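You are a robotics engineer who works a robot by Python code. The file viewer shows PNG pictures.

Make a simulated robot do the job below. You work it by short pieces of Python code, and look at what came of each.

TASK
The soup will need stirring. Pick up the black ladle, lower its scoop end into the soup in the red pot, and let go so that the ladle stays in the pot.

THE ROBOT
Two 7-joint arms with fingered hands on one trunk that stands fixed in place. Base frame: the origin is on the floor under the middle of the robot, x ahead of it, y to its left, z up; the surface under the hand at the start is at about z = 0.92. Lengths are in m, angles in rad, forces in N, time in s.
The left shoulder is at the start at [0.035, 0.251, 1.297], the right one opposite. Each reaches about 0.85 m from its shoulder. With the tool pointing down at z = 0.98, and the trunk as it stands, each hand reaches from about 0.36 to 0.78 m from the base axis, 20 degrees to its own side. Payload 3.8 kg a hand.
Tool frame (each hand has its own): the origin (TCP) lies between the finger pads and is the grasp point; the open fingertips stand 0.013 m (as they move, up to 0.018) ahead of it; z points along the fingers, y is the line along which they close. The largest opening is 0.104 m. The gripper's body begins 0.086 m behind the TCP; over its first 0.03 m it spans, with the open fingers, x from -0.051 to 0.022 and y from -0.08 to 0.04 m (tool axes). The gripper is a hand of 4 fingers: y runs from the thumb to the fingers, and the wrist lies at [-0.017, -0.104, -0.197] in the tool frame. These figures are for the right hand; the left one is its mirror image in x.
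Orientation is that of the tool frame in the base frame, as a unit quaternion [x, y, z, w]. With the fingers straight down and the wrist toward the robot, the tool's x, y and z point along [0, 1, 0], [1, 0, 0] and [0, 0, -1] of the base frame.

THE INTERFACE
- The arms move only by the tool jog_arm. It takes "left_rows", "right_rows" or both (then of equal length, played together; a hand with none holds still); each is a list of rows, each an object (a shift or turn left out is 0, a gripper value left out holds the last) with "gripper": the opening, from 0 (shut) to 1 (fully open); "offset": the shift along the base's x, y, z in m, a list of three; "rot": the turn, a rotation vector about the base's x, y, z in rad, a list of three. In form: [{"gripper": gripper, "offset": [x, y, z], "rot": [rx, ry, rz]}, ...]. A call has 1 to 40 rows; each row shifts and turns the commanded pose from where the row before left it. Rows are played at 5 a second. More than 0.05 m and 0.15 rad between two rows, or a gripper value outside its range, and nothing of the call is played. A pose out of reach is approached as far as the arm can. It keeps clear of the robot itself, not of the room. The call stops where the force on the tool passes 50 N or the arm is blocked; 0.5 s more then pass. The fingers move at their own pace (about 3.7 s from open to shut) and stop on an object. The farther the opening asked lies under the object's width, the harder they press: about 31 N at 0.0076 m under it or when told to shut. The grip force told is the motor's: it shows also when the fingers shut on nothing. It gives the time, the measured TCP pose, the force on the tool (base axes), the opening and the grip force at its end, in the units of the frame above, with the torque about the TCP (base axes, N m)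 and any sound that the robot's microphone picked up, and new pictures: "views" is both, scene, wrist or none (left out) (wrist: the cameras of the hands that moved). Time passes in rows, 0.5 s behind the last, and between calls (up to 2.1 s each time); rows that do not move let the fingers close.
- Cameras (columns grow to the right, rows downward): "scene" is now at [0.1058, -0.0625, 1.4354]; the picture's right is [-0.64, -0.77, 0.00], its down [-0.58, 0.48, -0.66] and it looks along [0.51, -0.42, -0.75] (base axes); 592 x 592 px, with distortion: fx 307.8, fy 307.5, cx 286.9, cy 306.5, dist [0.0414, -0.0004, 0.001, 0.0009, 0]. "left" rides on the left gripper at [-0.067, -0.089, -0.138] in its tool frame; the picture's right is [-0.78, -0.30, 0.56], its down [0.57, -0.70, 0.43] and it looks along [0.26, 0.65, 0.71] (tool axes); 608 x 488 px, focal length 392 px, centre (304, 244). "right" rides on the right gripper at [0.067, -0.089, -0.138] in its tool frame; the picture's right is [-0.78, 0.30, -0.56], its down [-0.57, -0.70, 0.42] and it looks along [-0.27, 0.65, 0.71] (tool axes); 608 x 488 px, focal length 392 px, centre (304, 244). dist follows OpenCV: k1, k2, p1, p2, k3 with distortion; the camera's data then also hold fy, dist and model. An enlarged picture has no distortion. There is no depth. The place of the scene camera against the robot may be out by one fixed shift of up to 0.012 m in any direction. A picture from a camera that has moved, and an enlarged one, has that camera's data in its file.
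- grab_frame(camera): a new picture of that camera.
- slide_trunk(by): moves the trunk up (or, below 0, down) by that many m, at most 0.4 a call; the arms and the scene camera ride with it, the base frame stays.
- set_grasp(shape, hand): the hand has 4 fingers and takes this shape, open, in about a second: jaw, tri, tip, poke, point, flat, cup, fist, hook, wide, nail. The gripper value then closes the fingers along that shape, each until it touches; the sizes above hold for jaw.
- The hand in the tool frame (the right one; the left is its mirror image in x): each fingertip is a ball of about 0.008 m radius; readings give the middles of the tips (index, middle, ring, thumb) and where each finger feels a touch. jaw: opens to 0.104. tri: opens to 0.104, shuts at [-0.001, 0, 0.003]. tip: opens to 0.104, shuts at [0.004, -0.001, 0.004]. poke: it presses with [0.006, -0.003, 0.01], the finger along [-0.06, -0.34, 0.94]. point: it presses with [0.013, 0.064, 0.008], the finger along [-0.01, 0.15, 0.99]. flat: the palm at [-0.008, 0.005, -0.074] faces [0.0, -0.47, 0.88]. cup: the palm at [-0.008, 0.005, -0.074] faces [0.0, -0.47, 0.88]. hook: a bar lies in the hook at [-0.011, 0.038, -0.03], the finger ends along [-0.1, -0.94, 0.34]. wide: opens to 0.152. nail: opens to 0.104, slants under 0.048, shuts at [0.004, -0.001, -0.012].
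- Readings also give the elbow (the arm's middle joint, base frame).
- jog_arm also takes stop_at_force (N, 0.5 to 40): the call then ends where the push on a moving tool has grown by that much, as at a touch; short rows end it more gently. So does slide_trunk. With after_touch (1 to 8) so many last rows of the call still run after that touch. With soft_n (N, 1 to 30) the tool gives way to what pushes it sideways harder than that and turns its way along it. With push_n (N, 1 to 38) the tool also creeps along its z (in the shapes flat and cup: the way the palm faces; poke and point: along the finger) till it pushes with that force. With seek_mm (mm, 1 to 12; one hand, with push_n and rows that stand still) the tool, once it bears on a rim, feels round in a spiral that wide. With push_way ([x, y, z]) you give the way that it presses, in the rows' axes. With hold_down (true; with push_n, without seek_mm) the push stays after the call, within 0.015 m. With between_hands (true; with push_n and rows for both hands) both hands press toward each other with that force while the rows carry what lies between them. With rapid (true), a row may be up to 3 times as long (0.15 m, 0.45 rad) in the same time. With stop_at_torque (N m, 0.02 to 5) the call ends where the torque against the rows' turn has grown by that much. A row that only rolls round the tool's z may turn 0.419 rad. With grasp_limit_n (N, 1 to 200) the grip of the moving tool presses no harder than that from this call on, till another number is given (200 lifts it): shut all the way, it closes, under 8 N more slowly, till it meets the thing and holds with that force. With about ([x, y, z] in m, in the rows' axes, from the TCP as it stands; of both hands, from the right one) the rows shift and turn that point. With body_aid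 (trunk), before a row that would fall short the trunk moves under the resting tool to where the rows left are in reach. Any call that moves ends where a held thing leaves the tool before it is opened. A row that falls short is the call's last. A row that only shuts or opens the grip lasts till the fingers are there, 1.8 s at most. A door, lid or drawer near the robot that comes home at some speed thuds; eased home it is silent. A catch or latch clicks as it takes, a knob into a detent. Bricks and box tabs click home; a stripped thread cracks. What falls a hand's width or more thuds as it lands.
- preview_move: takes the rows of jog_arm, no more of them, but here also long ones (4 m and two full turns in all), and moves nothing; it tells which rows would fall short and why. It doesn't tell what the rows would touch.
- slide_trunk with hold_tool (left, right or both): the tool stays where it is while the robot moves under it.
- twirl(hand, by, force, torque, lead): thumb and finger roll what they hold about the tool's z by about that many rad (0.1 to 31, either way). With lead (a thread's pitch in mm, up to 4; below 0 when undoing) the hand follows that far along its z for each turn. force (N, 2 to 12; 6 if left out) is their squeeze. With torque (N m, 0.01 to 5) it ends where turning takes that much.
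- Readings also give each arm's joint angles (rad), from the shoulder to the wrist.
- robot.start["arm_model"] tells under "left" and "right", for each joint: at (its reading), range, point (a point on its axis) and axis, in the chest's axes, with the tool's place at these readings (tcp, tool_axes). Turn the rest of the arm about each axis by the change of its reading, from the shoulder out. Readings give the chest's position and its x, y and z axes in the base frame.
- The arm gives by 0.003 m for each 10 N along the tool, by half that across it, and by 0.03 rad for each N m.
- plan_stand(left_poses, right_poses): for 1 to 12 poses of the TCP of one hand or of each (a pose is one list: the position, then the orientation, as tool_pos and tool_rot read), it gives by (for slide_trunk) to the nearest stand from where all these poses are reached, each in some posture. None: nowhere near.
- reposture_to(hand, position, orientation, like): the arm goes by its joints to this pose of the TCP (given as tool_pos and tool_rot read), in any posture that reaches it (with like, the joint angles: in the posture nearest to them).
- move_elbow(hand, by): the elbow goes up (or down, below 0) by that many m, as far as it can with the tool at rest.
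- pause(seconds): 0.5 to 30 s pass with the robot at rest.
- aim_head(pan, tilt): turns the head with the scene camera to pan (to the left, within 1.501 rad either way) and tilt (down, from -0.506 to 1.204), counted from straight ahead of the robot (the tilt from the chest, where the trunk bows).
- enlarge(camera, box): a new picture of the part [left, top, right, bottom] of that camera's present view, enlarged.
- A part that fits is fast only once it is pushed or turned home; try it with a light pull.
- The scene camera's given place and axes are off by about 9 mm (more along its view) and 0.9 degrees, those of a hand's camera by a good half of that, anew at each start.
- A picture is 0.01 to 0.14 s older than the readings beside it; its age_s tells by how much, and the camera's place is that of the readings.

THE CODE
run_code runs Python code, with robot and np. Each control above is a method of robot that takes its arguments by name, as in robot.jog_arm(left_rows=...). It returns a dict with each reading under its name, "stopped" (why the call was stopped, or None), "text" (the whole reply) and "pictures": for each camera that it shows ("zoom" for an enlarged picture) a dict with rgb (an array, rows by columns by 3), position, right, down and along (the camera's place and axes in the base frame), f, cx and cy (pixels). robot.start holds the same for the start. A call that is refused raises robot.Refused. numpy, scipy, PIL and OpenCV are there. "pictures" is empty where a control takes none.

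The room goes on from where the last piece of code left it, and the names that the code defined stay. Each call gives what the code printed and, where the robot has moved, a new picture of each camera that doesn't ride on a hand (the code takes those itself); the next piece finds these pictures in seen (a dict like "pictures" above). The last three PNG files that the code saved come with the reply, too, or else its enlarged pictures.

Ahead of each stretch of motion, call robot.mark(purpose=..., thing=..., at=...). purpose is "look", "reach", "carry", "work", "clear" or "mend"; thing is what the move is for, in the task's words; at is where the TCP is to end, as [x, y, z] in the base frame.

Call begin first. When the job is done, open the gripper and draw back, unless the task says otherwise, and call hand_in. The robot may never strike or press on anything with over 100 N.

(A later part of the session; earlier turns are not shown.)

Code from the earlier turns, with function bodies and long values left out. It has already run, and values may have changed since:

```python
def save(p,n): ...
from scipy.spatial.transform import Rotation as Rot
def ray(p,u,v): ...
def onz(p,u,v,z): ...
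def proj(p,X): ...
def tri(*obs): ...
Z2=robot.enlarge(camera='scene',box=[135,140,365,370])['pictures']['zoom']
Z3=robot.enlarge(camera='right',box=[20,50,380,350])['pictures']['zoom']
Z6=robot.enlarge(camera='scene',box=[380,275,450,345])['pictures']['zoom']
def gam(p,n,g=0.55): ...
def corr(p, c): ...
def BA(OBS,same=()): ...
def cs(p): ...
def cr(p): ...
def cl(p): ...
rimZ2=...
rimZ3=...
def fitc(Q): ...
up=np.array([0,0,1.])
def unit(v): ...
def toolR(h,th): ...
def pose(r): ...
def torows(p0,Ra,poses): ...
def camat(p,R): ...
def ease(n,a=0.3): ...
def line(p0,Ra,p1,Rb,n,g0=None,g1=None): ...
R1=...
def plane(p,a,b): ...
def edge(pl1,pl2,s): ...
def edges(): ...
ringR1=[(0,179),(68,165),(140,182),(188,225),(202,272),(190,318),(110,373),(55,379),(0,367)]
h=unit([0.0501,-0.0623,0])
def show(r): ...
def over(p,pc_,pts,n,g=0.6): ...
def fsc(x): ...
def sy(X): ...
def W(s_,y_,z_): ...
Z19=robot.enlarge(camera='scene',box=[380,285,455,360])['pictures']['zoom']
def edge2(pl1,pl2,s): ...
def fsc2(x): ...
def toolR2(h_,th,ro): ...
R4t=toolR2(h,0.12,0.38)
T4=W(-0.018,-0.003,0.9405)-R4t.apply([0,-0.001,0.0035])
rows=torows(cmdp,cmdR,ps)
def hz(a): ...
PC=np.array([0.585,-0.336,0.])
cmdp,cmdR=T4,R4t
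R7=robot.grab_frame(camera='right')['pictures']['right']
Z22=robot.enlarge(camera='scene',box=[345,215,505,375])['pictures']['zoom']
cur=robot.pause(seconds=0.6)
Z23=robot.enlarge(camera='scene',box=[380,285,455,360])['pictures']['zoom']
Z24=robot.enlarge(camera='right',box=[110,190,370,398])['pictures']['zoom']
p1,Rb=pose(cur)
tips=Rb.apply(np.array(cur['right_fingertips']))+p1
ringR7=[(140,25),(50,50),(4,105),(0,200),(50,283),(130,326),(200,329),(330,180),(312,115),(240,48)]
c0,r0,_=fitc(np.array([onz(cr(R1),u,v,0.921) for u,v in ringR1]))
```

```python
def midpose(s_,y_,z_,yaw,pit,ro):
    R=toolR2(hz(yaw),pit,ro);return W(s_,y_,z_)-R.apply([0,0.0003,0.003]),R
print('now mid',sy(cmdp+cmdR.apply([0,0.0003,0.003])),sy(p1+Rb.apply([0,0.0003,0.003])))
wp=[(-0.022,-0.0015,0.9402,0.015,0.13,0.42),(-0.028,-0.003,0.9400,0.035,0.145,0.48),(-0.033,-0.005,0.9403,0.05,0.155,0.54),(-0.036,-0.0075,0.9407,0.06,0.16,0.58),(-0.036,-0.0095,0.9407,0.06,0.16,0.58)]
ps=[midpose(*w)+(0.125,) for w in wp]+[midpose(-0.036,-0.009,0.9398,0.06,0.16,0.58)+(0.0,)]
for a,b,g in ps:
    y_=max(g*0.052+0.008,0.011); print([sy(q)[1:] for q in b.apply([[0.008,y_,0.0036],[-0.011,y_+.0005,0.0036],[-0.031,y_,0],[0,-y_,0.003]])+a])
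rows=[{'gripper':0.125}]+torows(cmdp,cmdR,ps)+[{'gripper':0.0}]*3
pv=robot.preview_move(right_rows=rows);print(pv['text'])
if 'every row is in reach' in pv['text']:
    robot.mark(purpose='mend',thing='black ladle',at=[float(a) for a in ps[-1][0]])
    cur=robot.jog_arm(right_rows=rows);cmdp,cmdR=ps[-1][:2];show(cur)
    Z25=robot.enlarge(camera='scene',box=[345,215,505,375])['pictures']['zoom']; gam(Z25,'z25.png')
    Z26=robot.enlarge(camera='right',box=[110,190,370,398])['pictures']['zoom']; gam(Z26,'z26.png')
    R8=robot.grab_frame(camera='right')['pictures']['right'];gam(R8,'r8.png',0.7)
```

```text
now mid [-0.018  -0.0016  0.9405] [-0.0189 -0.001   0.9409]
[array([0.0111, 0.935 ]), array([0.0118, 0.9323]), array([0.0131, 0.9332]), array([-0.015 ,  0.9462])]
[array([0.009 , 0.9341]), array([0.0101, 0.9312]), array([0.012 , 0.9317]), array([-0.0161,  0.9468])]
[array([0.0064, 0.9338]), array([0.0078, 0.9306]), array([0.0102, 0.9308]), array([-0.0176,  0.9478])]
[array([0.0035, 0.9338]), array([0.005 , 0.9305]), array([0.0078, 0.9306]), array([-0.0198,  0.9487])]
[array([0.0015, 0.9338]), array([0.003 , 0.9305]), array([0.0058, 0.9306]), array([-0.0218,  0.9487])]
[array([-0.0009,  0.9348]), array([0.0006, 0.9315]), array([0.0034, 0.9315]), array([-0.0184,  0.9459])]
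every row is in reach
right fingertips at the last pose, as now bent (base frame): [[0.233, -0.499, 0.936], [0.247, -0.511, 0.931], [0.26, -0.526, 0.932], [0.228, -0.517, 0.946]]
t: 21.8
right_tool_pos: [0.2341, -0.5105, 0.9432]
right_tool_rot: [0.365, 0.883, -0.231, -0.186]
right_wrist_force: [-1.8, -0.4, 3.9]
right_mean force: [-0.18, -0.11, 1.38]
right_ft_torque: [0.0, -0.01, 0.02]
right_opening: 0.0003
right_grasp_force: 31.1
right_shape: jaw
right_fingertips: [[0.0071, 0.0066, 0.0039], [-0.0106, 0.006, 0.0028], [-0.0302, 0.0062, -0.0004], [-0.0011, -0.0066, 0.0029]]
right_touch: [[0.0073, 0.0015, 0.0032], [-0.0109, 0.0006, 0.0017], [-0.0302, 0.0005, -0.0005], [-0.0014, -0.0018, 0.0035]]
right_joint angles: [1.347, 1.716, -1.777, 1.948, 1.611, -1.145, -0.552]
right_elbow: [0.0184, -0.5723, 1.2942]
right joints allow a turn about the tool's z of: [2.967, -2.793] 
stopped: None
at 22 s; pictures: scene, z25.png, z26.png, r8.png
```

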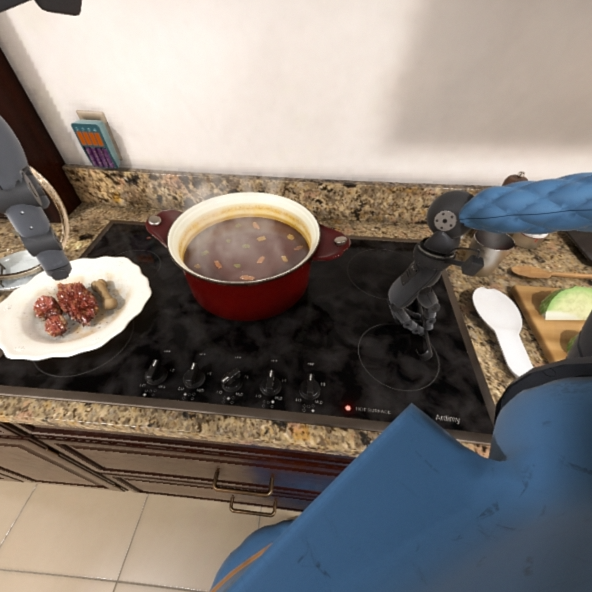

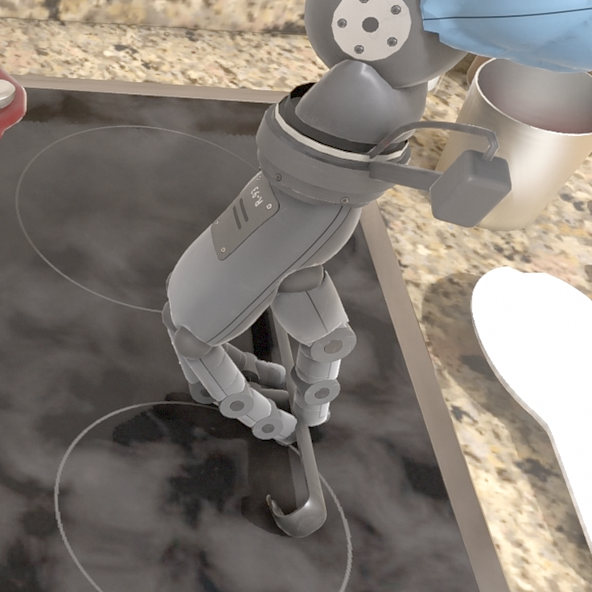

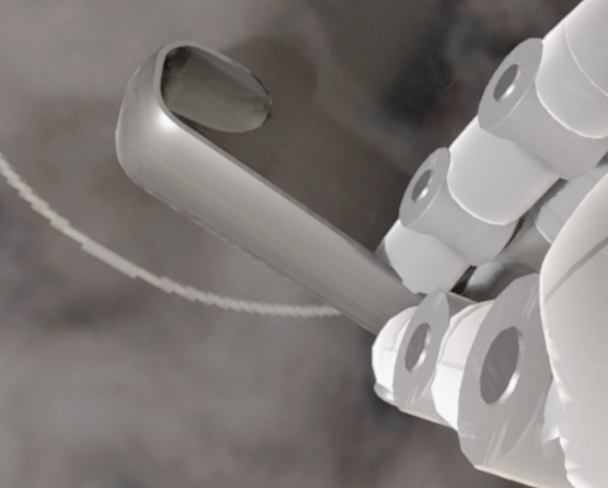

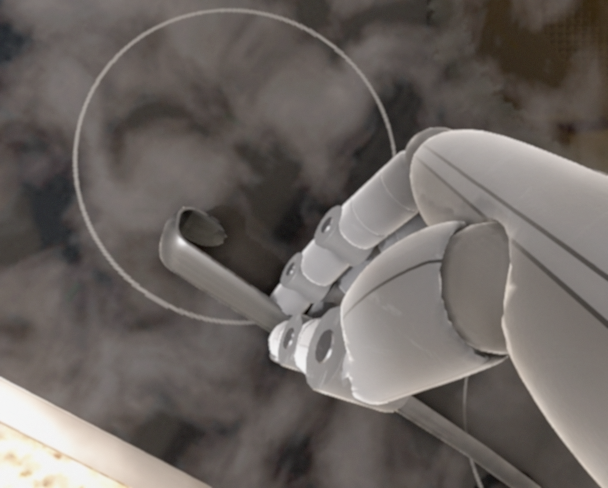

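```python
p1,Rb=pose(cur);gp,gR=p1,Rb
def ony(p,u,v,y,p1,Rb):
    o,d=ray(p,u,v);o=Rb.inv().apply(o-p1);d=Rb.inv().apply(d);return o+d*(y-o[1])/d[1]
for u,v in ((200,136),(375,256),(150,198),(372,332)): print(ony(cr(Z26),u,v,-0.001,p1,Rb))
for u,v in ((420,399),(540,485),(400,413),(510,484)): print('far',ony(cr(R8),u,v,-0.001,p1,Rb))
Z27=robot.enlarge(camera='scene',box=[385,290,460,365])['pictures']['zoom']; gam(Z27,'z27.png')
Z28=robot.enlarge(camera='scene',box=[395,220,470,295])['pictures']['zoom']; gam(Z28,'z28.png')
```

```text
[ 0.0523 -0.001  -0.0016]
[ 0.0161 -0.001  -0.001 ]
[ 0.0516 -0.001   0.0251]
[ 0.0021 -0.001   0.0224]
far [-0.0716 -0.001  -0.0014]
far [-0.1711 -0.001   0.003 ]
far [-0.0807 -0.001   0.02  ]
far [-0.1705 -0.001   0.02  ]
at 22 s; pictures: z27.png, z28.png
```

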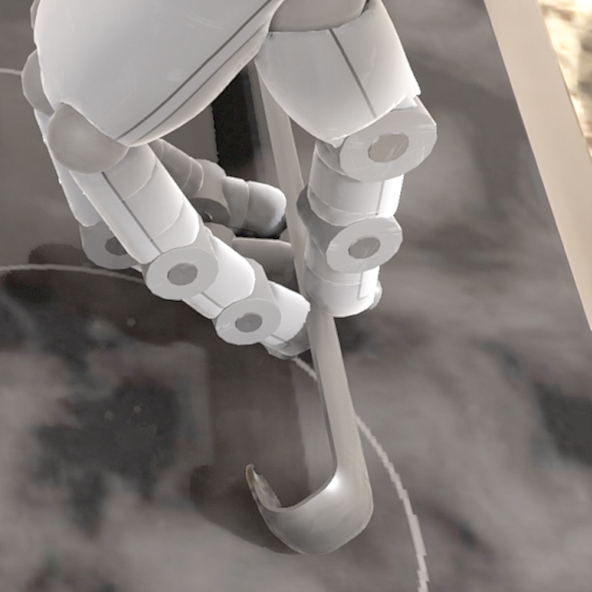

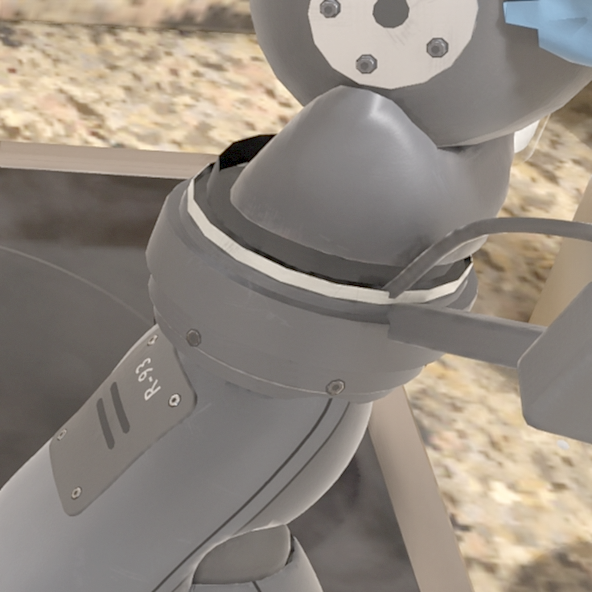

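```python
tips=Rb.apply(np.array(cur['right_fingertips']))+p1
print(proj(cs(Z27),tips),proj(cr(Z26),tips))
xa=Rb.apply([1,0,0])
def edgeT(pl1,pl2,x): return Rb.inv().apply(np.linalg.solve(np.array([pl1[0],pl2[0],xa]),[pl1[1],pl2[1],xa@p1+x])-p1)
for x in (0.04,0,-0.03,-0.06):
    a=edgeT(plane(cs(Z27),(246,75),(331,450)),plane(cr(Z26),(200,138),(375,258)),x)
    b=edgeT(plane(cs(Z27),(290,125),(363,455)),plane(cr(Z26),(150,198),(372,332)),x)
    print(x,a,b,(a+b)/2,np.linalg.norm(a-b))
over(Z26,cr(Z26),np.r_[tips,Rb.apply(np.array(cur['right_touch']))+p1],'z26.png');over(Z27,cs(Z27),np.r_[tips,Rb.apply(np.array(cur['right_touch']))+p1],'z27.png')
```

```text
[[279.0755 327.6919]
 [267.9715 276.722 ]
 [250.414  218.4569]
 [325.8199 287.4073]] [[414.4498 257.6944]
 [489.5474 308.0977]
 [576.7349 355.1873]
 [429.7042 339.3295]]
0.04 [0.04   0.0018 0.0035] [ 0.04   -0.0024  0.0218] [ 0.04   -0.0003  0.0126] 0.018831619509391686
0 [-0.      0.0006  0.0023] [-0.     -0.0049  0.0149] [-0.     -0.0021  0.0086] 0.013732260398012487
-0.03 [-0.03   -0.0003  0.0015] [-0.03   -0.0068  0.0097] [-0.03   -0.0035  0.0056] 0.010492638279186658
-0.06 [-0.06   -0.0012  0.0007] [-0.06   -0.0086  0.0046] [-0.06   -0.0049  0.0026] 0.008431925788648575
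at 22 s; pictures: z26.png, z27.png
```

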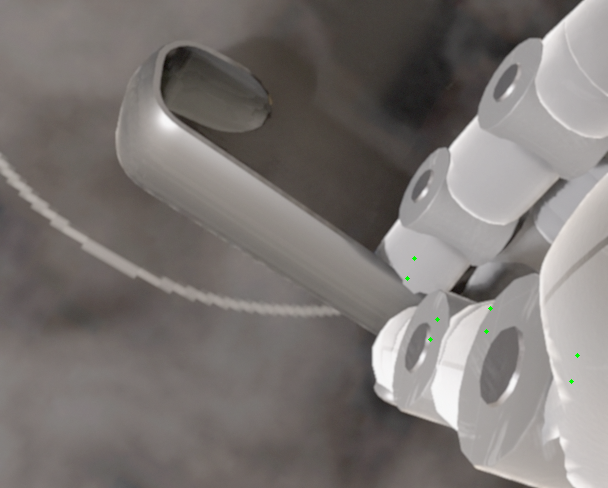

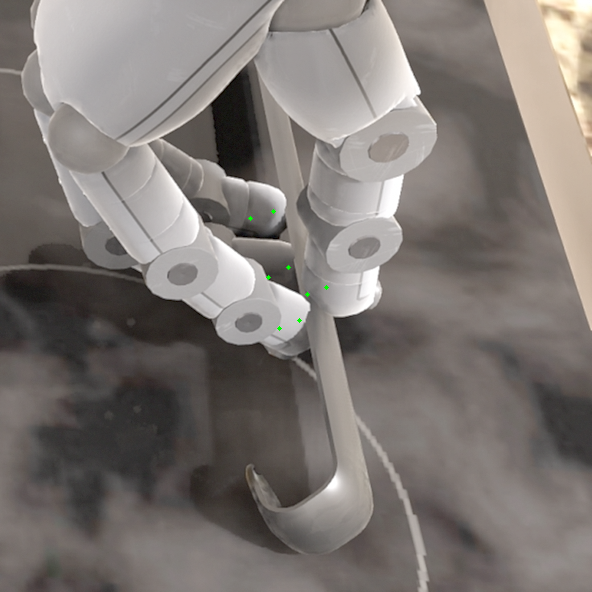

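```python
print('hook apex before',sy(onz(cs(Z19),256,504,0.942)),sy(onz(cs(Z19),297,546,0.933)))
print('hook apex now',sy(onz(cs(Z27),286,513,0.944)),sy(onz(cs(Z27),316,555,0.929)))
hk=tri((cs(Z27),286,513),(cr(Z26),160,58));print(sy(hk[0]),hk[1],Rb.inv().apply(hk[0]-p1))
print('first',sy(onz(cs(Z6),308,513,0.934)))
print('tcp',sy(p1),sy(cmdp))
```

```text
hook apex before [-0.0931  0.0131  0.942 ] [-0.0966  0.0011  0.933 ]
hook apex now [-0.1052 -0.0011  0.944 ] [-0.1048 -0.0127  0.929 ]
[-0.1021 -0.0039  0.9392] [0.0011, 0.0011] [0.0644 0.0149 0.0075]
first [-0.0523  0.0008  0.934 ]
tcp [-0.0359 -0.0081  0.9432] [-0.0357 -0.0076  0.9424]
at 22 s; pictures: none, as the robot has not moved
```

```python
print(sy(Rb.apply([-0.198,-0.047,0.008])+p1))
sc0=W(0.163,-0.04,0.9655);scT=cmdR.inv().apply(sc0-cmdp);print(scT)
def piv(t):
    R=toolR2(hz(0.06-0.76*t),0.16+1.30*t,0.58+0.17*min(1,t*2))
    c=W(0.163-0.10*t**1.5,-0.04+0.015*t,0.9655-0.002*min(1,4*t)*(1-t))
    return c-R.apply(scT),R
for t in np.linspace(0,1,6):
    a,b=piv(t);print(round(t,2),sy(a),'wrist',sy(a+b.apply([-0.017,-0.104,-0.197])),'g',b.inv().apply([0,0,-1]))
Rh=piv(1)[1]
later=[piv(t) for t in np.linspace(0.1,1,10)]+[(W(0.05,0.03,1.13)-Rh.apply(scT),Rh),(PC+up*1.13-Rh.apply(scT),Rh),(PC+up*0.97-hz(-0.7)*0.04-Rh.apply(scT),Rh)]
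print(robot.preview_move(right_rows=torows(cmdp,cmdR,later))['text'])
```

```text
[ 0.165  -0.0395  0.9305]
[-0.1902 -0.0667 -0.0209]
0.0 [-0.0357 -0.0076  0.9424] wrist [0.0151 0.0165 1.1587] g [-0.1593  0.541   0.8258]
0.2 [-0.0383  0.0214  0.9898] wrist [0.0698 0.0476 1.1836] g [-0.4078  0.5511  0.728 ]
0.4 [-0.0333  0.0462  1.0376] wrist [0.1241 0.0594 1.1955] g [-0.6288  0.5104  0.5866]
0.6 [-0.0189  0.063   1.0824] wrist [0.173  0.0458 1.1955] g [-0.8076  0.402   0.4315]
0.8 [0.0023 0.0668 1.1203] wrist [0.2089 0.0089 1.1824] g [-0.932   0.247   0.2651]
1.0 [0.0229 0.0538 1.1478] wrist [ 0.2253 -0.0406  1.1547] g [-0.9939  0.0754  0.0809]
right hand would fall short: row 9, 10, 11, 12, 13 (row 9: joint 5, 6 at its end (1 is at the shoulder); short by 0.011 m and 0.087 rad; the last pose is in reach with the trunk moved by -0.2 m; with body_aid the robot looks for a place from which the rows are in reach)
right fingertips at the last pose, as now bent (base frame): [[0.624, -0.208, 1.158], [0.624, -0.211, 1.141], [0.627, -0.216, 1.122], [0.615, -0.219, 1.152]]
at 22 s; pictures: scene
```

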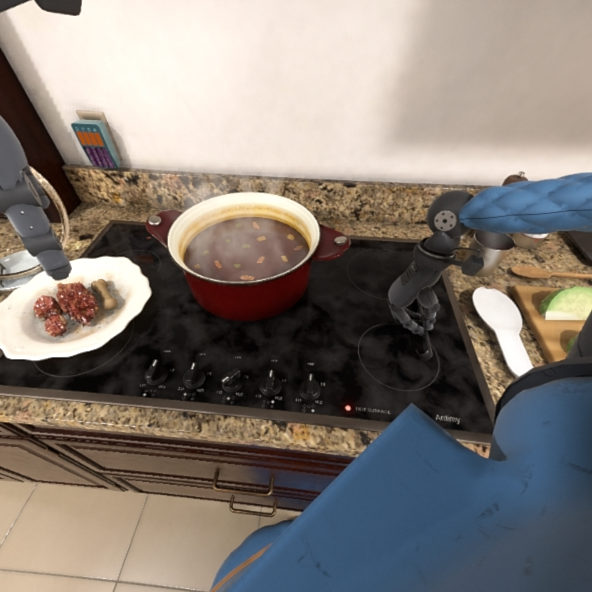

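```python
# lateral place of the scoop from the far handle ray
o,d=ray(cr(R8),525,484.5);o=Rb.inv().apply(o-p1);d=Rb.inv().apply(d)
for yw in (-0.02,-0.03,-0.04,-0.05,-0.06):
    c=Rb.inv().apply(W(0.163,yw,0.9655)-p1);g=np.array([0,-0.001,0.008]);ax=unit(c-g);n=np.array([0,-0.99,-0.12]);n=unit(n-ax*(n@ax))
    # first pose: grip (0.02,0.9365), scoop (0.219,0.9655), handle (0.16,0.9255)
    a0_=unit([0.199,0.029]);v=np.array([0.14,-0.011]);q=g+ax*(v@a0_)+n*(v@[-a0_[1],a0_[0]])
    nn=unit(np.cross(d,ax));print(yw,c,q,(q-o)@nn)
def piv(t,Y,Pt,Ro):
    R=toolR2(hz(0.06+(Y-0.06)*t),0.16+(Pt-0.16)*t,0.58+(Ro-0.58)*t)
    c=W(0.163-0.10*t**1.5,-0.04+0.015*t,0.9655-0.002*min(1,4*t)*(1-t))
    return c-R.apply(scT),R
for prm in ((-0.7,1.25,0.58),(-1.0,1.3,0.58),(-1.0,1.2,0.8),(-1.3,1.3,0.8),(-1.3,1.2,1.0),(-0.7,1.35,0.3),(-1.0,1.4,0.3),(-1.6,1.3,1.0)):
    Rh=piv(1,*prm)[1]
    later=[piv(t,*prm) for t in np.linspace(0.1,1,10)]+[(W(0.05,0.03,1.13)-Rh.apply(scT),Rh),(PC+up*1.13-Rh.apply(scT),Rh),(PC+up*0.97-hz(prm[0])*0.04-Rh.apply(scT),Rh)]
    wr=later[-1][0]+Rh.apply([-0.017,-0.104,-0.197])
    print(prm,'g',Rh.inv().apply([0,0,-1]),'tcp-scoop',-Rh.apply(scT),np.linalg.norm(wr-[0.035,-0.251,1.297]).round(3),robot.preview_move(right_rows=torows(cmdp,cmdR,later))['text'].split('\n')[0][:170])
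```

```text
-0.02 [-0.1917 -0.0496 -0.0315] [-0.1382 -0.0041 -0.0166] -0.011552408883712168
-0.03 [-0.1911 -0.0579 -0.0259] [-0.1386 -0.0099 -0.0127] -0.0046374567004435025
-0.04 [-0.1904 -0.0662 -0.0203] [-0.1387 -0.0157 -0.0087] 0.002193071279585058
-0.05 [-0.1898 -0.0744 -0.0148] [-0.1384 -0.0213 -0.0046] 0.008872561508074544
-0.06 [-0.1892 -0.0827 -0.0092] [-0.1378 -0.0268 -0.0004] 0.015343599349447594
(-0.7, 1.25, 0.58) g [-0.949   0.1728  0.2638] tcp-scoop [0.0468 0.1102 0.1634] 0.642 right hand would fall short: row 12, 13 (row 12: the arm is stretched; short by 0.033 m and 0.0 rad; the last pose is in reach with the trunk moved by -0.05 m; with body_
(-1.0, 1.3, 0.58) g [-0.9636  0.1466  0.2238] tcp-scoop [0.0746 0.0836 0.1688] 0.625 every row is in reach
(-1.0, 1.2, 0.8) g [-0.932   0.2599  0.2525] tcp-scoop [0.0701 0.1106 0.1546] 0.661 right hand would fall short: row 12, 13 (row 12: the arm is stretched; short by 0.047 m and 0.0 rad; the last pose is in reach with the trunk moved by -0.15 m; with body_
(-1.3, 1.3, 0.8) g [-0.9636  0.1919  0.1864] tcp-scoop [0.0903 0.0719 0.1666] 0.639 right hand would fall short: row 13 (row 13: the arm is stretched; short by 0.059 m and 0.0 rad; the last pose is in reach with the trunk moved by -0.05 m; with body_aid 
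(-1.3, 1.2, 1.0) g [-0.932   0.3049  0.1958] tcp-scoop [0.0918 0.0963 0.1528] 0.678 right hand would fall short: row 12, 13 (row 12: the arm is stretched; short by 0.059 m and 0.0 rad; the last pose is in reach with the trunk moved by -0.2 m; with body_a
(-0.7, 1.35, 0.3) g [-0.9757  0.0647  0.2092] tcp-scoop [0.0593 0.0791 0.1769] 0.605 every row is in reach
(-1.0, 1.4, 0.3) g [-0.9854  0.0502  0.1624] tcp-scoop [0.0772 0.0495 0.1807] 0.579 every row is in reach
(-1.6, 1.3, 1.0) g [-0.9636  0.2251  0.1445] tcp-scoop [0.1034 0.0553 0.1652] 0.647 right hand would fall short: row 13 (row 13: the arm is stretched; short by 0.078 m and 0.0 rad; the last pose is in reach with the trunk moved by -0.1 m; with body_aid t
at 22 s; pictures: scene
```

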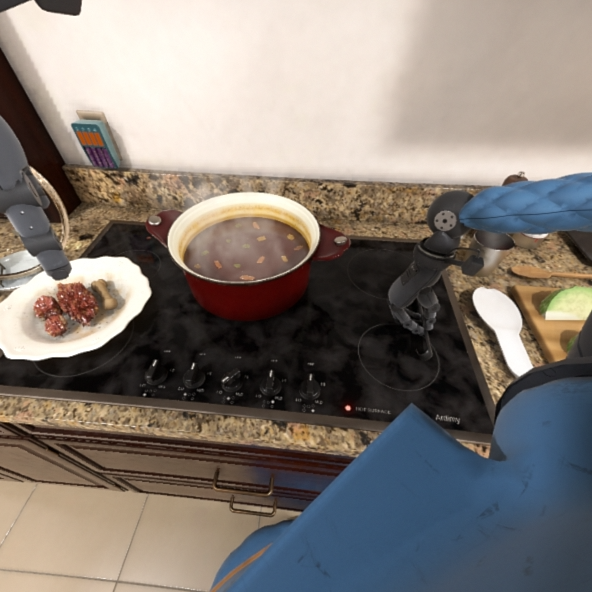

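```python
sc0=W(0.163,-0.037,0.9655);scT=cmdR.inv().apply(sc0-p1);sc0=cmdp+cmdR.apply(scT);print(scT,sy(sc0))
def hang(psi,eps,lam):
    z=np.array([np.cos(psi),np.sin(psi),0]);d=np.cross(z,up)
    R=Rot.from_matrix(np.stack([up,d,z],1))
    return R*Rot.from_rotvec([0,eps,0])*Rot.from_rotvec([0,0,lam])
com=np.array([-0.16,-0.048,-0.025])
Rg=cmdR
for psi,lam in ((39,0.33),(60,0.2),(75,0.15)):
    Rf=hang(np.radians(psi),0.03,lam);rv=(Rf*Rg.inv()).as_rotvec();print(psi,np.degrees(np.linalg.norm(rv)))
    later=[]
    for t in np.linspace(0.1,1,10):
        R=Rot.from_rotvec(rv*t)*Rg;c=W(0.163-0.08*t,-0.037,0.9655);a=c-R.apply(scT);later.append((a,R))
        print(round(t,1),sy(a),'wrist',sy(a+R.apply([-0.017,-0.104,-0.197])),'M',np.cross(com,R.inv().apply([0,0,-1])))
    RF=hang(np.radians(39),0.03,0.33)
    later+=[(W(0.08,-0.02,1.11)-Rf.apply(scT),Rf),(PC+h*0.03+up*1.13-RF.apply(scT),RF),(PC+up*0.97+h*0.055-RF.apply(scT),RF)]
    print(robot.preview_move(right_rows=torows(cmdp,cmdR,later))['text'].split('\n')[0])
```

```text
[-0.1907 -0.0634 -0.0223] [ 0.1632 -0.0365  0.9647]
39 147.68729733816969
0.1 [-0.0347  0.0327  0.9695] wrist [0.0394 0.0184 1.1798] M [-0.0307  0.1448 -0.0814]
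0.2 [-0.023   0.0672  0.9988] wrist [0.0654 0.0118 1.1964] M [-0.0333  0.1479 -0.0705]
0.3 [-0.002   0.0931  1.0292] wrist [ 0.0907 -0.0034  1.2082] M [-0.0338  0.1451 -0.0623]
0.4 [0.0264 0.1088 1.0587] wrist [ 0.113  -0.0261  1.2143] M [-0.0321  0.1367 -0.0573]
0.5 [0.0599 0.1131 1.0853] wrist [ 0.1304 -0.0549  1.2144] M [-0.0282  0.1233 -0.0559]
0.6 [0.0955 0.1059 1.1072] wrist [ 0.1412 -0.0879  1.2085] M [-0.0226  0.1056 -0.0581]
0.7 [0.1305 0.0875 1.1231] wrist [ 0.1442 -0.1229  1.197 ] M [-0.0155  0.0849 -0.0638]
0.8 [0.1621 0.0592 1.1318] wrist [ 0.1385 -0.1575  1.1806] M [-0.0074  0.0626 -0.0727]
0.9 [0.1875 0.0229 1.1328] wrist [ 0.1241 -0.1896  1.1604] M [ 0.0011  0.0401 -0.084 ]
1.0 [ 0.2047 -0.0191  1.126 ] wrist [ 0.1014 -0.2169  1.1377] M [ 0.0095  0.0188 -0.0972]
every row is in reach
60 129.21722173853473
0.1 [-0.0373  0.0252  0.9702] wrist [0.0389 0.0164 1.18  ] M [-0.0301  0.1438 -0.0834]
0.2 [-0.0305  0.0538  0.9992] wrist [0.0645 0.0094 1.1965] M [-0.0324  0.1464 -0.0738]
0.3 [-0.0161  0.0762  1.0288] wrist [ 0.0899 -0.0045  1.2082] M [-0.0328  0.1437 -0.066 ]
0.4 [0.0047 0.0913 1.0575] wrist [ 0.1136 -0.0248  1.2143] M [-0.0314  0.1361 -0.0603]
0.5 [0.0305 0.0984 1.0838] wrist [ 0.1338 -0.0504  1.2146] M [-0.0282  0.1237 -0.0571]
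0.6 [0.0595 0.097  1.1063] wrist [ 0.1491 -0.0799  1.2091] M [-0.0233  0.1072 -0.0565]
0.7 [0.0899 0.0873 1.124 ] wrist [ 0.1584 -0.112   1.1981] M [-0.0171  0.0876 -0.0586]
0.8 [0.1197 0.0698 1.1359] wrist [ 0.1608 -0.1449  1.182 ] M [-0.0098  0.0657 -0.0631]
0.9 [0.147  0.0453 1.1415] wrist [ 0.1557 -0.177   1.1618] M [-0.0019  0.0427 -0.07  ]
1.0 [0.1701 0.015  1.1404] wrist [ 0.1431 -0.2067  1.1385] M [ 0.0064  0.0197 -0.0788]
every row is in reach
75 117.92821445209758
0.1 [-0.0388  0.0203  0.9709] wrist [0.0391 0.016  1.1802] M [-0.0295  0.1427 -0.0853]
0.2 [-0.0346  0.0449  0.9999] wrist [0.0651 0.0098 1.1967] M [-0.0313  0.1447 -0.0773]
0.3 [-0.0238  0.0647  1.0291] wrist [ 0.0915 -0.0026  1.2082] M [-0.0315  0.1418 -0.0705]
0.4 [-0.007   0.0789  1.0571] wrist [ 0.1168 -0.0205  1.2142] M [-0.0301  0.1342 -0.0651]
0.5 [0.0145 0.0868 1.0829] wrist [ 0.1397 -0.0432  1.2146] M [-0.0271  0.1223 -0.0615]
0.6 [0.0395 0.0881 1.1053] wrist [ 0.1588 -0.0698  1.2091] M [-0.0226  0.1065 -0.0597]
0.7 [0.0668 0.0827 1.1234] wrist [ 0.1729 -0.0991  1.1982] M [-0.0169  0.0875 -0.0598]
0.8 [0.0947 0.071  1.1364] wrist [ 0.1812 -0.1298  1.1822] M [-0.0102  0.0661 -0.0619]
0.9 [0.1218 0.0533 1.1438] wrist [ 0.183  -0.1608  1.1619] M [-0.0027  0.0433 -0.0658]
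1.0 [0.1466 0.0305 1.1452] wrist [ 0.1778 -0.1906  1.138 ] M [ 0.0052  0.0199 -0.0713]
right hand would fall short: row 8, 9, 10, 11 (row 8: joint 3, 5 at its end (1 is at the shoulder); short by 0.025 m and 0.157 rad; another posture of the arm reaches the last pose; with body_aid the robot looks for a place from which the rows are in reach)
at 22 s; pictures: scene
```

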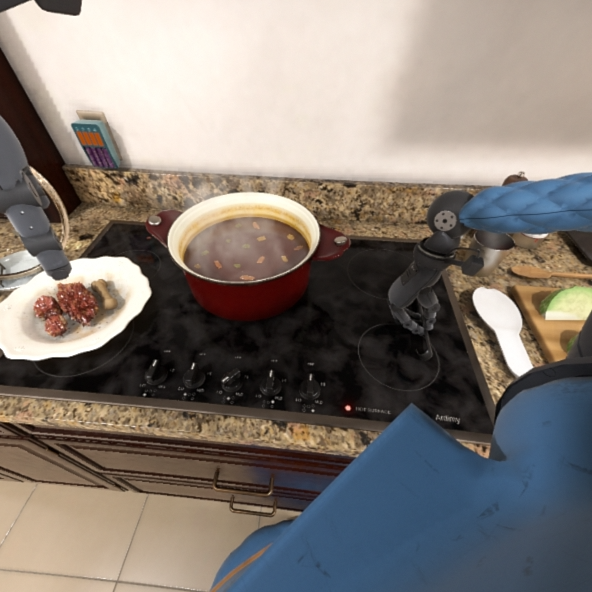

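```python
def piv(t):
    R=toolR2(hz(0.06-1.9*t**1.8),0.16+1.38*(1-(1-t)**1.15),0.58)*Rot.from_rotvec([0,0,0.1*t**3])
    c=W(0.1632-0.07*t,-0.0365-0.006*np.sin(np.pi*t),0.9647-0.002*min(1,4*t)*(1-t)+0.006*t**4)
    return c-R.apply(scT),R
hp=np.array([[0.068,0,0.012],[0.06,0.028,0.012],[0,0,0.012],[0.02,0.045,-0.045],[-0.045,0.045,-0.045],[-0.04,0.02,0.005],[-0.051,0.03,-0.09],[0.025,0.03,-0.09]])
ph=np.array([W(0.057+a,y_,z_) for a,y_ in ((0,0.155),(0.025,0.16),(-0.025,0.16),(0.045,0.21),(-0.045,0.21)) for z_ in (1.04,1.06)])
for t in np.linspace(0,1,11):
    a,R=piv(t);Q=R.apply(hp)+a
    print(round(t,1),sy(a),'wrist',sy(a+R.apply([-0.017,-0.104,-0.197])),'M',np.cross(com,R.inv().apply([0,0,-1])),np.linalg.norm(Q[:,None]-ph[None],axis=2).min().round(3))
Rf=piv(1)[1]
later=[piv(t) for t in np.linspace(0.05,1,20)]+[(W(0.09,-0.02,1.11)-Rf.apply(scT),Rf),(PC+h*0.03+up*1.13-RF.apply(scT),RF),(PC+up*0.97+h*0.055-RF.apply(scT),RF)]
print(robot.preview_move(right_rows=torows(cmdp,cmdR,later))['text'].split('\n')[0])
```

```text
0.0 [-0.0357 -0.0076  0.9424] wrist [0.0151 0.0165 1.1586] M [-0.0261  0.1361 -0.0942] 0.102
0.1 [-0.0428 -0.0035  0.9728] wrist [0.0419 0.02   1.1782] M [-0.0251  0.1349 -0.0983] 0.092
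0.2 [-0.0429  0.0095  1.0026] wrist [0.0739 0.0253 1.1924] M [-0.0235  0.1305 -0.1   ] 0.079
0.3 [-0.035   0.0285  1.0312] wrist [0.1098 0.0267 1.2014] M [-0.0214  0.1232 -0.0994] 0.066
0.4 [-0.0181  0.0499  1.0579] wrist [0.147  0.0198 1.2052] M [-0.0188  0.1132 -0.0969] 0.061
0.5 [0.0078 0.0694 1.0817] wrist [0.1818 0.0011 1.204 ] M [-0.0158  0.101  -0.0928] 0.051
0.6 [0.0414 0.0824 1.1025] wrist [ 0.2085 -0.0307  1.1983] M [-0.0125  0.0872 -0.0875] 0.059
0.7 [0.0794 0.0846 1.1198] wrist [ 0.2208 -0.074   1.189 ] M [-0.0089  0.0723 -0.0816] 0.072
0.8 [0.1168 0.0734 1.1339] wrist [ 0.2126 -0.1238  1.177 ] M [-0.0052  0.0568 -0.0755] 0.096
0.9 [0.1474 0.0487 1.1447] wrist [ 0.1806 -0.1714  1.1639] M [-0.0016  0.0417 -0.07  ] 0.135
1.0 [0.166  0.0152 1.1521] wrist [ 0.1261 -0.2046  1.1524] M [ 0.0017  0.0289 -0.0663] 0.175
every row is in reach
at 22 s; pictures: scene
```

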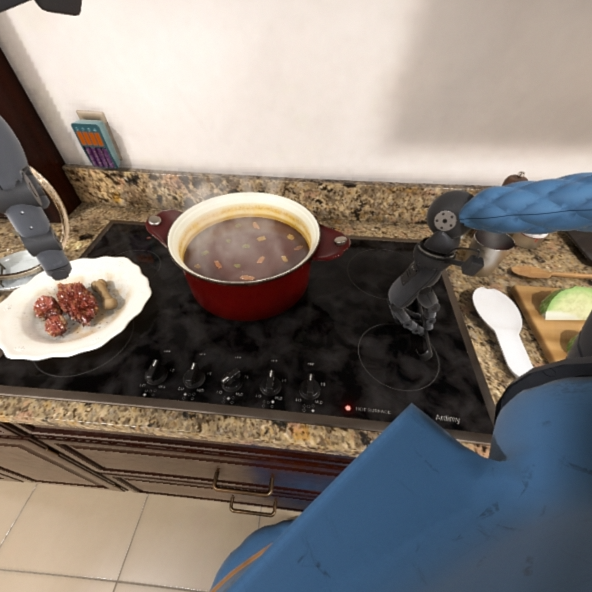

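```python
ps=[piv(0.5*t) for t in ease(11)]
rows=torows(cmdp,cmdR,ps);print(max(np.linalg.norm(r['rot']) for r in rows))
PLACE=PC+up*0.972+h*0.055-RF.apply(scT)
robot.mark(purpose='carry',thing='black ladle',at=[float(a) for a in PLACE])
cur=robot.jog_arm(right_rows=rows);show(cur)
cmdp,cmdR=ps[-1] if cur['stopped'] is None else pose(cur)
p1,Rb=pose(cur)
def sph(pc_,c,r=0.0435):
    v=unit(c-pc_['position']);a=unit(np.cross(v,up));b=np.cross(v,a)
    return np.array([c]+[c+r*(np.cos(t)*a+np.sin(t)*b) for t in np.linspace(0,2*np.pi,20,endpoint=False)])
Z29=robot.enlarge(camera='scene',box=[320,150,500,330])['pictures']['zoom']; over(Z29,cs(Z29),sph(cs(Z29),Rb.apply(scT)+p1),'z29.png')
Z30=robot.enlarge(camera='right',box=[110,190,370,398])['pictures']['zoom']; gam(Z30,'z30.png')
R9=robot.grab_frame(camera='right')['pictures']['right'];gam(R9,'r9.png',0.7)
```

```text
0.1399280243136143
t: 24.4
right_tool_pos: [0.3227, -0.4968, 1.0813]
right_tool_rot: [0.457, 0.74, 0.068, -0.489]
right_wrist_force: [-0.1, -0.5, 0.2]
right_ft_torque: [-0.05, 0.02, -0.02]
right_opening: 0.0003
right_grasp_force: 31.4
right_shape: jaw
right_fingertips: [[0.0065, 0.0061, 0.0041], [-0.0106, 0.006, 0.0028], [-0.0302, 0.0062, -0.0004], [-0.0011, -0.0066, 0.0029]]
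right_touch: [[0.0078, 0.002, 0.0045], [-0.0109, 0.0009, 0.0031], [-0.0283, -0.0002, -0.0012], [-0.0006, -0.0023, 0.0049]]
right_joint angles: [1.389, 1.45, -1.606, 1.194, 2.475, -1.693, -0.468]
right_elbow: [0.1019, -0.5664, 1.279]
right joints allow a turn about the tool's z of: [2.269, -0.524] 
stopped: None
at 24 s; pictures: scene, z29.png, z30.png, r9.png
```

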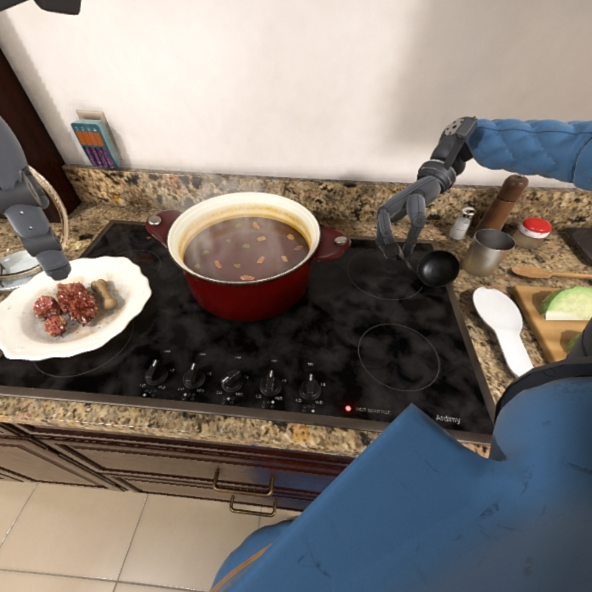

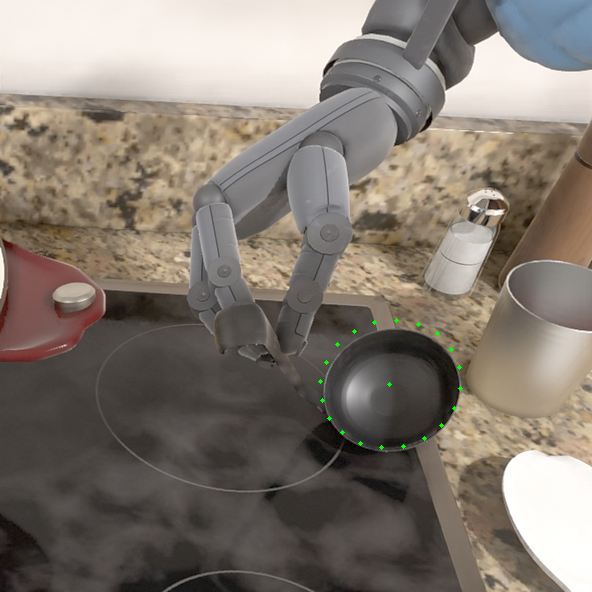

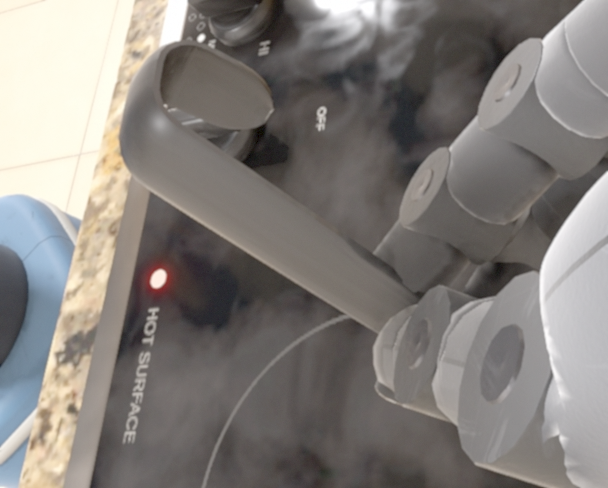

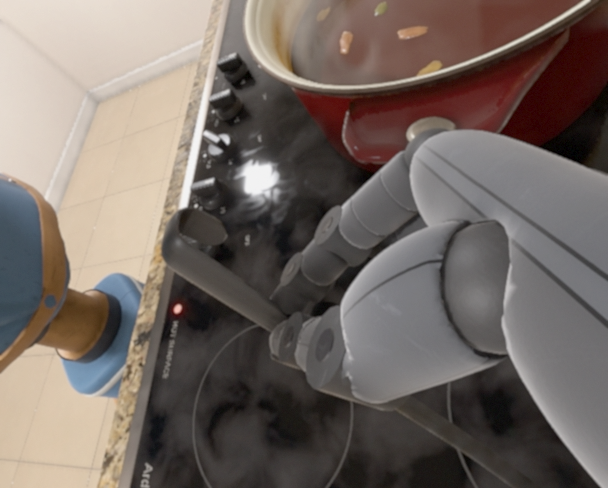

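```python
from scipy.spatial.transform import Slerp
RF=hang(np.radians(39),0.03,0.30)
ts=np.linspace(0.5,1,51);Rs=[piv(t)[1] for t in ts]
rv=(RF*Rs[-1].inv()).as_rotvec();Rs+=[Rot.from_rotvec(rv*k/20)*piv(1)[1] for k in range(1,21)]
ang=np.r_[0,np.cumsum([(b*a.inv()).magnitude() for a,b in zip(Rs,Rs[1:])])];print(ang[50],ang[-1])
sl=Slerp(ang,Rot.concatenate(Rs))
w=np.array([.03,.08,.12]+[.135]*9+[.12,.10,.08,.06,.04,.03,.02,.01]);w*=ang[-1]/w.sum()
N=33;A=np.minimum(np.r_[np.cumsum(w),[ang[-1]]*(N-len(w))],ang[-1]-1e-9)
def ramp(i0,i1): return np.r_[np.zeros(i0),ease(i1-i0,0.45),np.ones(N-i1)]
c0=cmdp+cmdR.apply(scT);s0=sy(c0);cE=sy(PC+h*0.05+up*1.135);print(s0,cE)
zz=s0[2]+0.003*ramp(2,9)+(cE[2]-s0[2]-0.003)*ramp(9,22)
yy=s0[1]+(cE[1]-s0[1])*ramp(16,33)
ss=s0[0]+(cE[0]-s0[0])*ramp(0,14)
ps=[]
for i in range(N):
    R=sl(A[i]);c=W(ss[i],yy[i],zz[i]);ps.append((c-R.apply(scT),R))
    if i%2==0: print(i,sy(c),sy(ps[-1][0]),np.cross(com,R.inv().apply([0,0,-1]))[1].round(3))
rows=torows(cmdp,cmdR,ps);print(max(np.linalg.norm(r['rot']) for r in rows),max(np.linalg.norm(r['offset']) for r in rows))
print(robot.preview_move(right_rows=rows)['text'])
```

```text
1.4987069650591927 1.8602758104845736
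[ 0.1282 -0.0425  0.9641] [0.0981 0.3747 1.135 ]
0 [ 0.1279 -0.0425  0.9641] [0.0119 0.0714 1.0843] 0.099
2 [ 0.1254 -0.0425  0.9642] [0.0406 0.0811 1.0998] 0.089
4 [ 0.1204 -0.0425  0.9652] [0.0784 0.0841 1.1171] 0.075
6 [ 0.1131 -0.0425  0.9666] [0.1112 0.0757 1.1306] 0.061
8 [ 0.1058 -0.0425  0.9671] [0.138  0.0575 1.1398] 0.048
10 [ 0.1008 -0.0425  0.9751] [0.1589 0.0323 1.1537] 0.037
12 [ 0.0984 -0.0425  0.9992] [0.1753 0.007  1.1795] 0.028
14 [ 0.0981 -0.0425  1.0393] [ 0.1976 -0.0085  1.212 ] 0.022
16 [ 0.0981 -0.0396  1.0848] [ 0.2087 -0.0155  1.2523] 0.02
18 [ 0.0981 -0.0163  1.1169] [0.2139 0.0026 1.2816] 0.019
20 [0.0981 0.0303 1.133 ] [0.2149 0.0481 1.2971] 0.019
22 [0.0981 0.1002 1.135 ] [0.2149 0.1179 1.2991] 0.019
24 [0.0981 0.1884 1.135 ] [0.2149 0.2062 1.2991] 0.019
26 [0.0981 0.2699 1.135 ] [0.2149 0.2877 1.2991] 0.019
28 [0.0981 0.3281 1.135 ] [0.2149 0.3459 1.2991] 0.019
30 [0.0981 0.3631 1.135 ] [0.2149 0.3808 1.2991] 0.019
32 [0.0981 0.3747 1.135 ] [0.2149 0.3925 1.2991] 0.019
0.1318201751188665 0.0445452429902051
every row is in reach
right fingertips at the last pose, as now bent (base frame): [[0.712, -0.459, 1.304], [0.707, -0.455, 1.287], [0.701, -0.452, 1.269], [0.7, -0.448, 1.3]]
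at 24 s; pictures: scene
```

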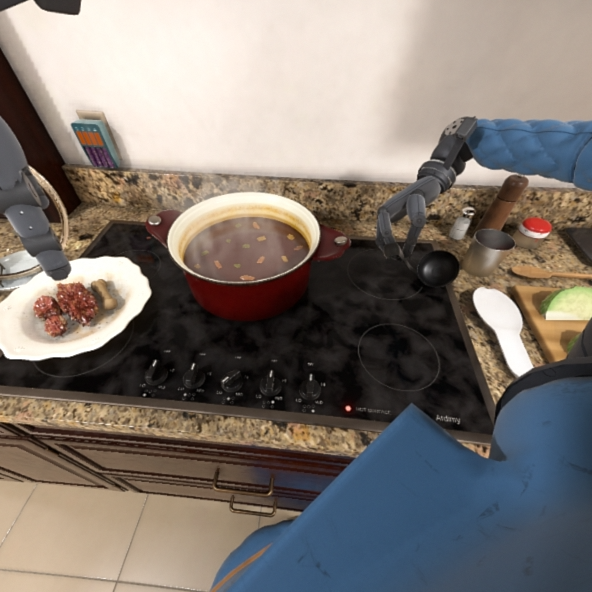

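```python
PLACE=PC+up*0.972+h*0.055-RF.apply(scT)
robot.mark(purpose='carry',thing='black ladle',at=[float(a) for a in PLACE])
cur=robot.jog_arm(right_rows=rows);show(cur)
cmdp,cmdR=ps[-1] if cur['stopped'] is None else pose(cur)
p1,Rb=pose(cur)
Z31=robot.enlarge(camera='scene',box=[100,20,410,330])['pictures']['zoom']; over(Z31,cs(Z31),sph(cs(Z31),Rb.apply(scT)+p1),'z31.png',0.8)
R10=robot.grab_frame(camera='right')['pictures']['right'];gam(R10,'r10.png',0.7)
L2=robot.grab_frame(camera='left')['pictures']['left'];gam(L2,'l2.png',0.8)
```

```text
t: 31.8
right_tool_pos: [0.7036, -0.4562, 1.3009]
right_tool_rot: [0.688, 0.132, 0.629, -0.337]
right_wrist_force: [-0.9, 0.5, -0.8]
right_ft_torque: [-0.06, -0.05, 0.02]
right_opening: 0.0003
right_grasp_force: 30.7
right_shape: jaw
right_fingertips: [[0.0073, 0.006, 0.0042], [-0.0106, 0.006, 0.0028], [-0.0302, 0.0062, -0.0004], [0.0, -0.0084, 0.0022]]
right_touch: [[0.0069, 0.0009, 0.0036], [-0.0107, 0.0011, 0.0033], [-0.0309, 0.0015, -0.0016], [0.0002, -0.0019, 0.003]]
right_joint angles: [-1.161, 1.988, 1.108, 1.417, 0.565, -0.173, 3.014]
right_elbow: [0.1869, -0.5344, 1.3388]
right joints allow a turn about the tool's z of: [0.175, 0.0] 
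stopped: None
at 32 s; pictures: scene, z31.png, r10.png, l2.png
```

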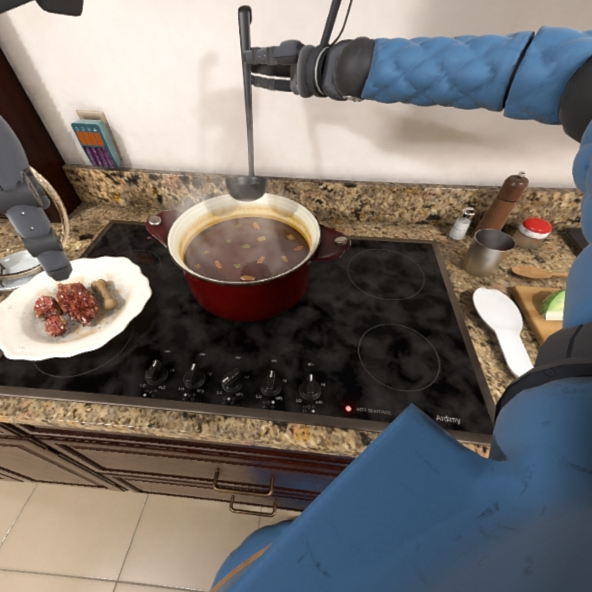

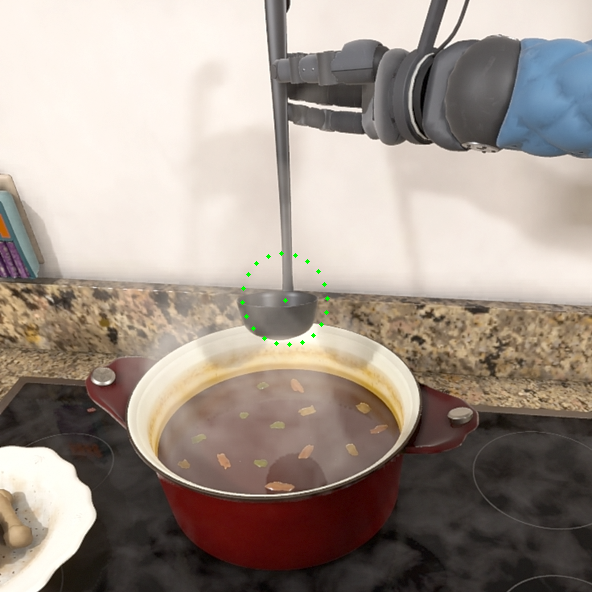

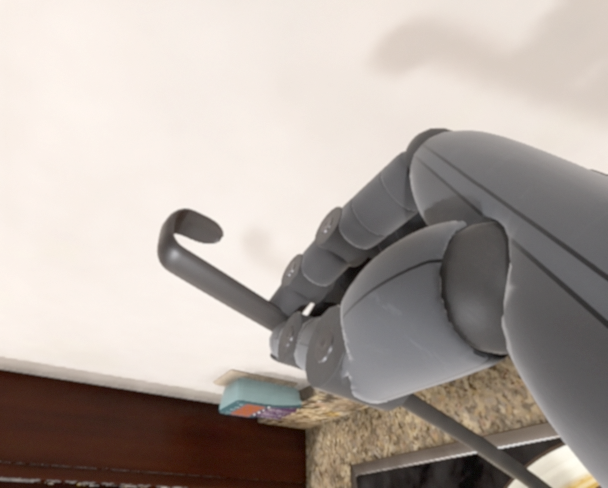

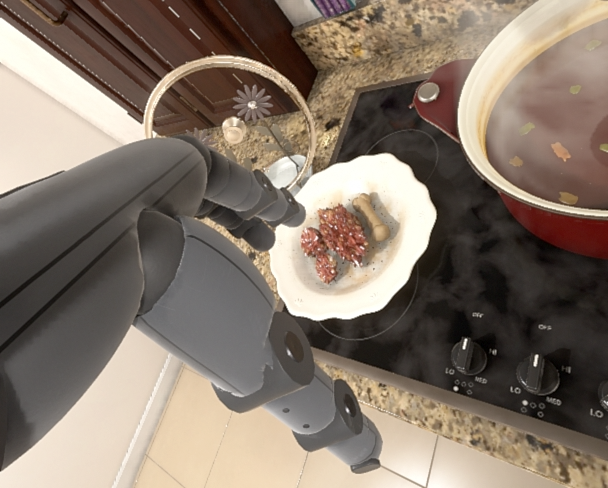

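```python
rimR9=[(244,22),(250,55),(280,83),(330,94),(400,88),(470,66),(540,35),(600,3)]
for z in (1.052,1.056,1.06,1.064):
    print(z,fitc(np.array([onz(cs(Z2),u,v,z) for u,v in rimZ2])),fitc(np.array([onz(cr(Z3),u,v,z) for u,v in rimZ3])),fitc(np.array([onz(cr(R9),u,v,z) for u,v in rimR9])))
soupZ2=[(124,300),(135,265),(170,230),(230,205),(300,196),(360,203),(415,230),(445,268)]
print('soup',fitc(np.array([onz(cs(Z2),u,v,1.0) for u,v in soupZ2])))
print('base',fitc(np.array([onz(cs(Z2),u,v,0.927) for u,v in ((160,418),(200,450),(280,467),(360,452),(420,413))])))
print(robot.preview_move(right_rows=torows(cmdp,cmdR,line(cmdp,cmdR,PLACE-up*0.012,RF,8)))['text'])
Z32=robot.enlarge(camera='scene',box=[200,150,290,240])['pictures']['zoom']; gam(Z32,'z32.png',1.0)
Z33=robot.enlarge(camera='left',box=[430,60,560,190])['pictures']['zoom']; gam(Z33,'z33.png',2.5)
Z34=robot.enlarge(camera='scene',box=[155,200,245,290])['pictures']['zoom']; gam(Z34,'z34.png',1.5)
```

```text
1.052 (array([ 0.5895, -0.3395]), np.float64(0.1577), np.float64(0.0012)) (array([ 0.5876, -0.3363]), np.float64(0.1566), np.float64(0.0015)) (array([ 0.5882, -0.3317]), np.float64(0.1587), np.float64(0.0012))
1.056 (array([ 0.5845, -0.3366]), np.float64(0.156), np.float64(0.0012)) (array([ 0.5842, -0.3363]), np.float64(0.1552), np.float64(0.0015)) (array([ 0.5826, -0.3374]), np.float64(0.155), np.float64(0.0012))
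1.06 (array([ 0.5795, -0.3337]), np.float64(0.1544), np.float64(0.0012)) (array([ 0.5808, -0.3364]), np.float64(0.1538), np.float64(0.0014)) (array([ 0.5769, -0.3431]), np.float64(0.1514), np.float64(0.0011))
1.064 (array([ 0.5744, -0.3308]), np.float64(0.1527), np.float64(0.0011)) (array([ 0.5774, -0.3364]), np.float64(0.1524), np.float64(0.0014)) (array([ 0.5713, -0.3487]), np.float64(0.1478), np.float64(0.0011))
soup (array([ 0.5871, -0.3363]), np.float64(0.138), np.float64(0.0011))
base (array([ 0.5851, -0.3353]), np.float64(0.1378), np.float64(0.0004))
right hand would fall short: row 1, 2, 3, 4, 5, 6, 7 (row 1: joint 1, 7 at its end (1 is at the shoulder); short by 0.008 m and 0.017 rad; another posture of the arm reaches the last pose; with body_aid the robot looks for a place from which the rows are in reach)
right fingertips at the last pose, as now bent (base frame): [[0.714, -0.462, 1.129], [0.71, -0.458, 1.112], [0.704, -0.456, 1.094], [0.703, -0.451, 1.126]]
at 32 s; pictures: scene, z32.png, z33.png, z34.png
```

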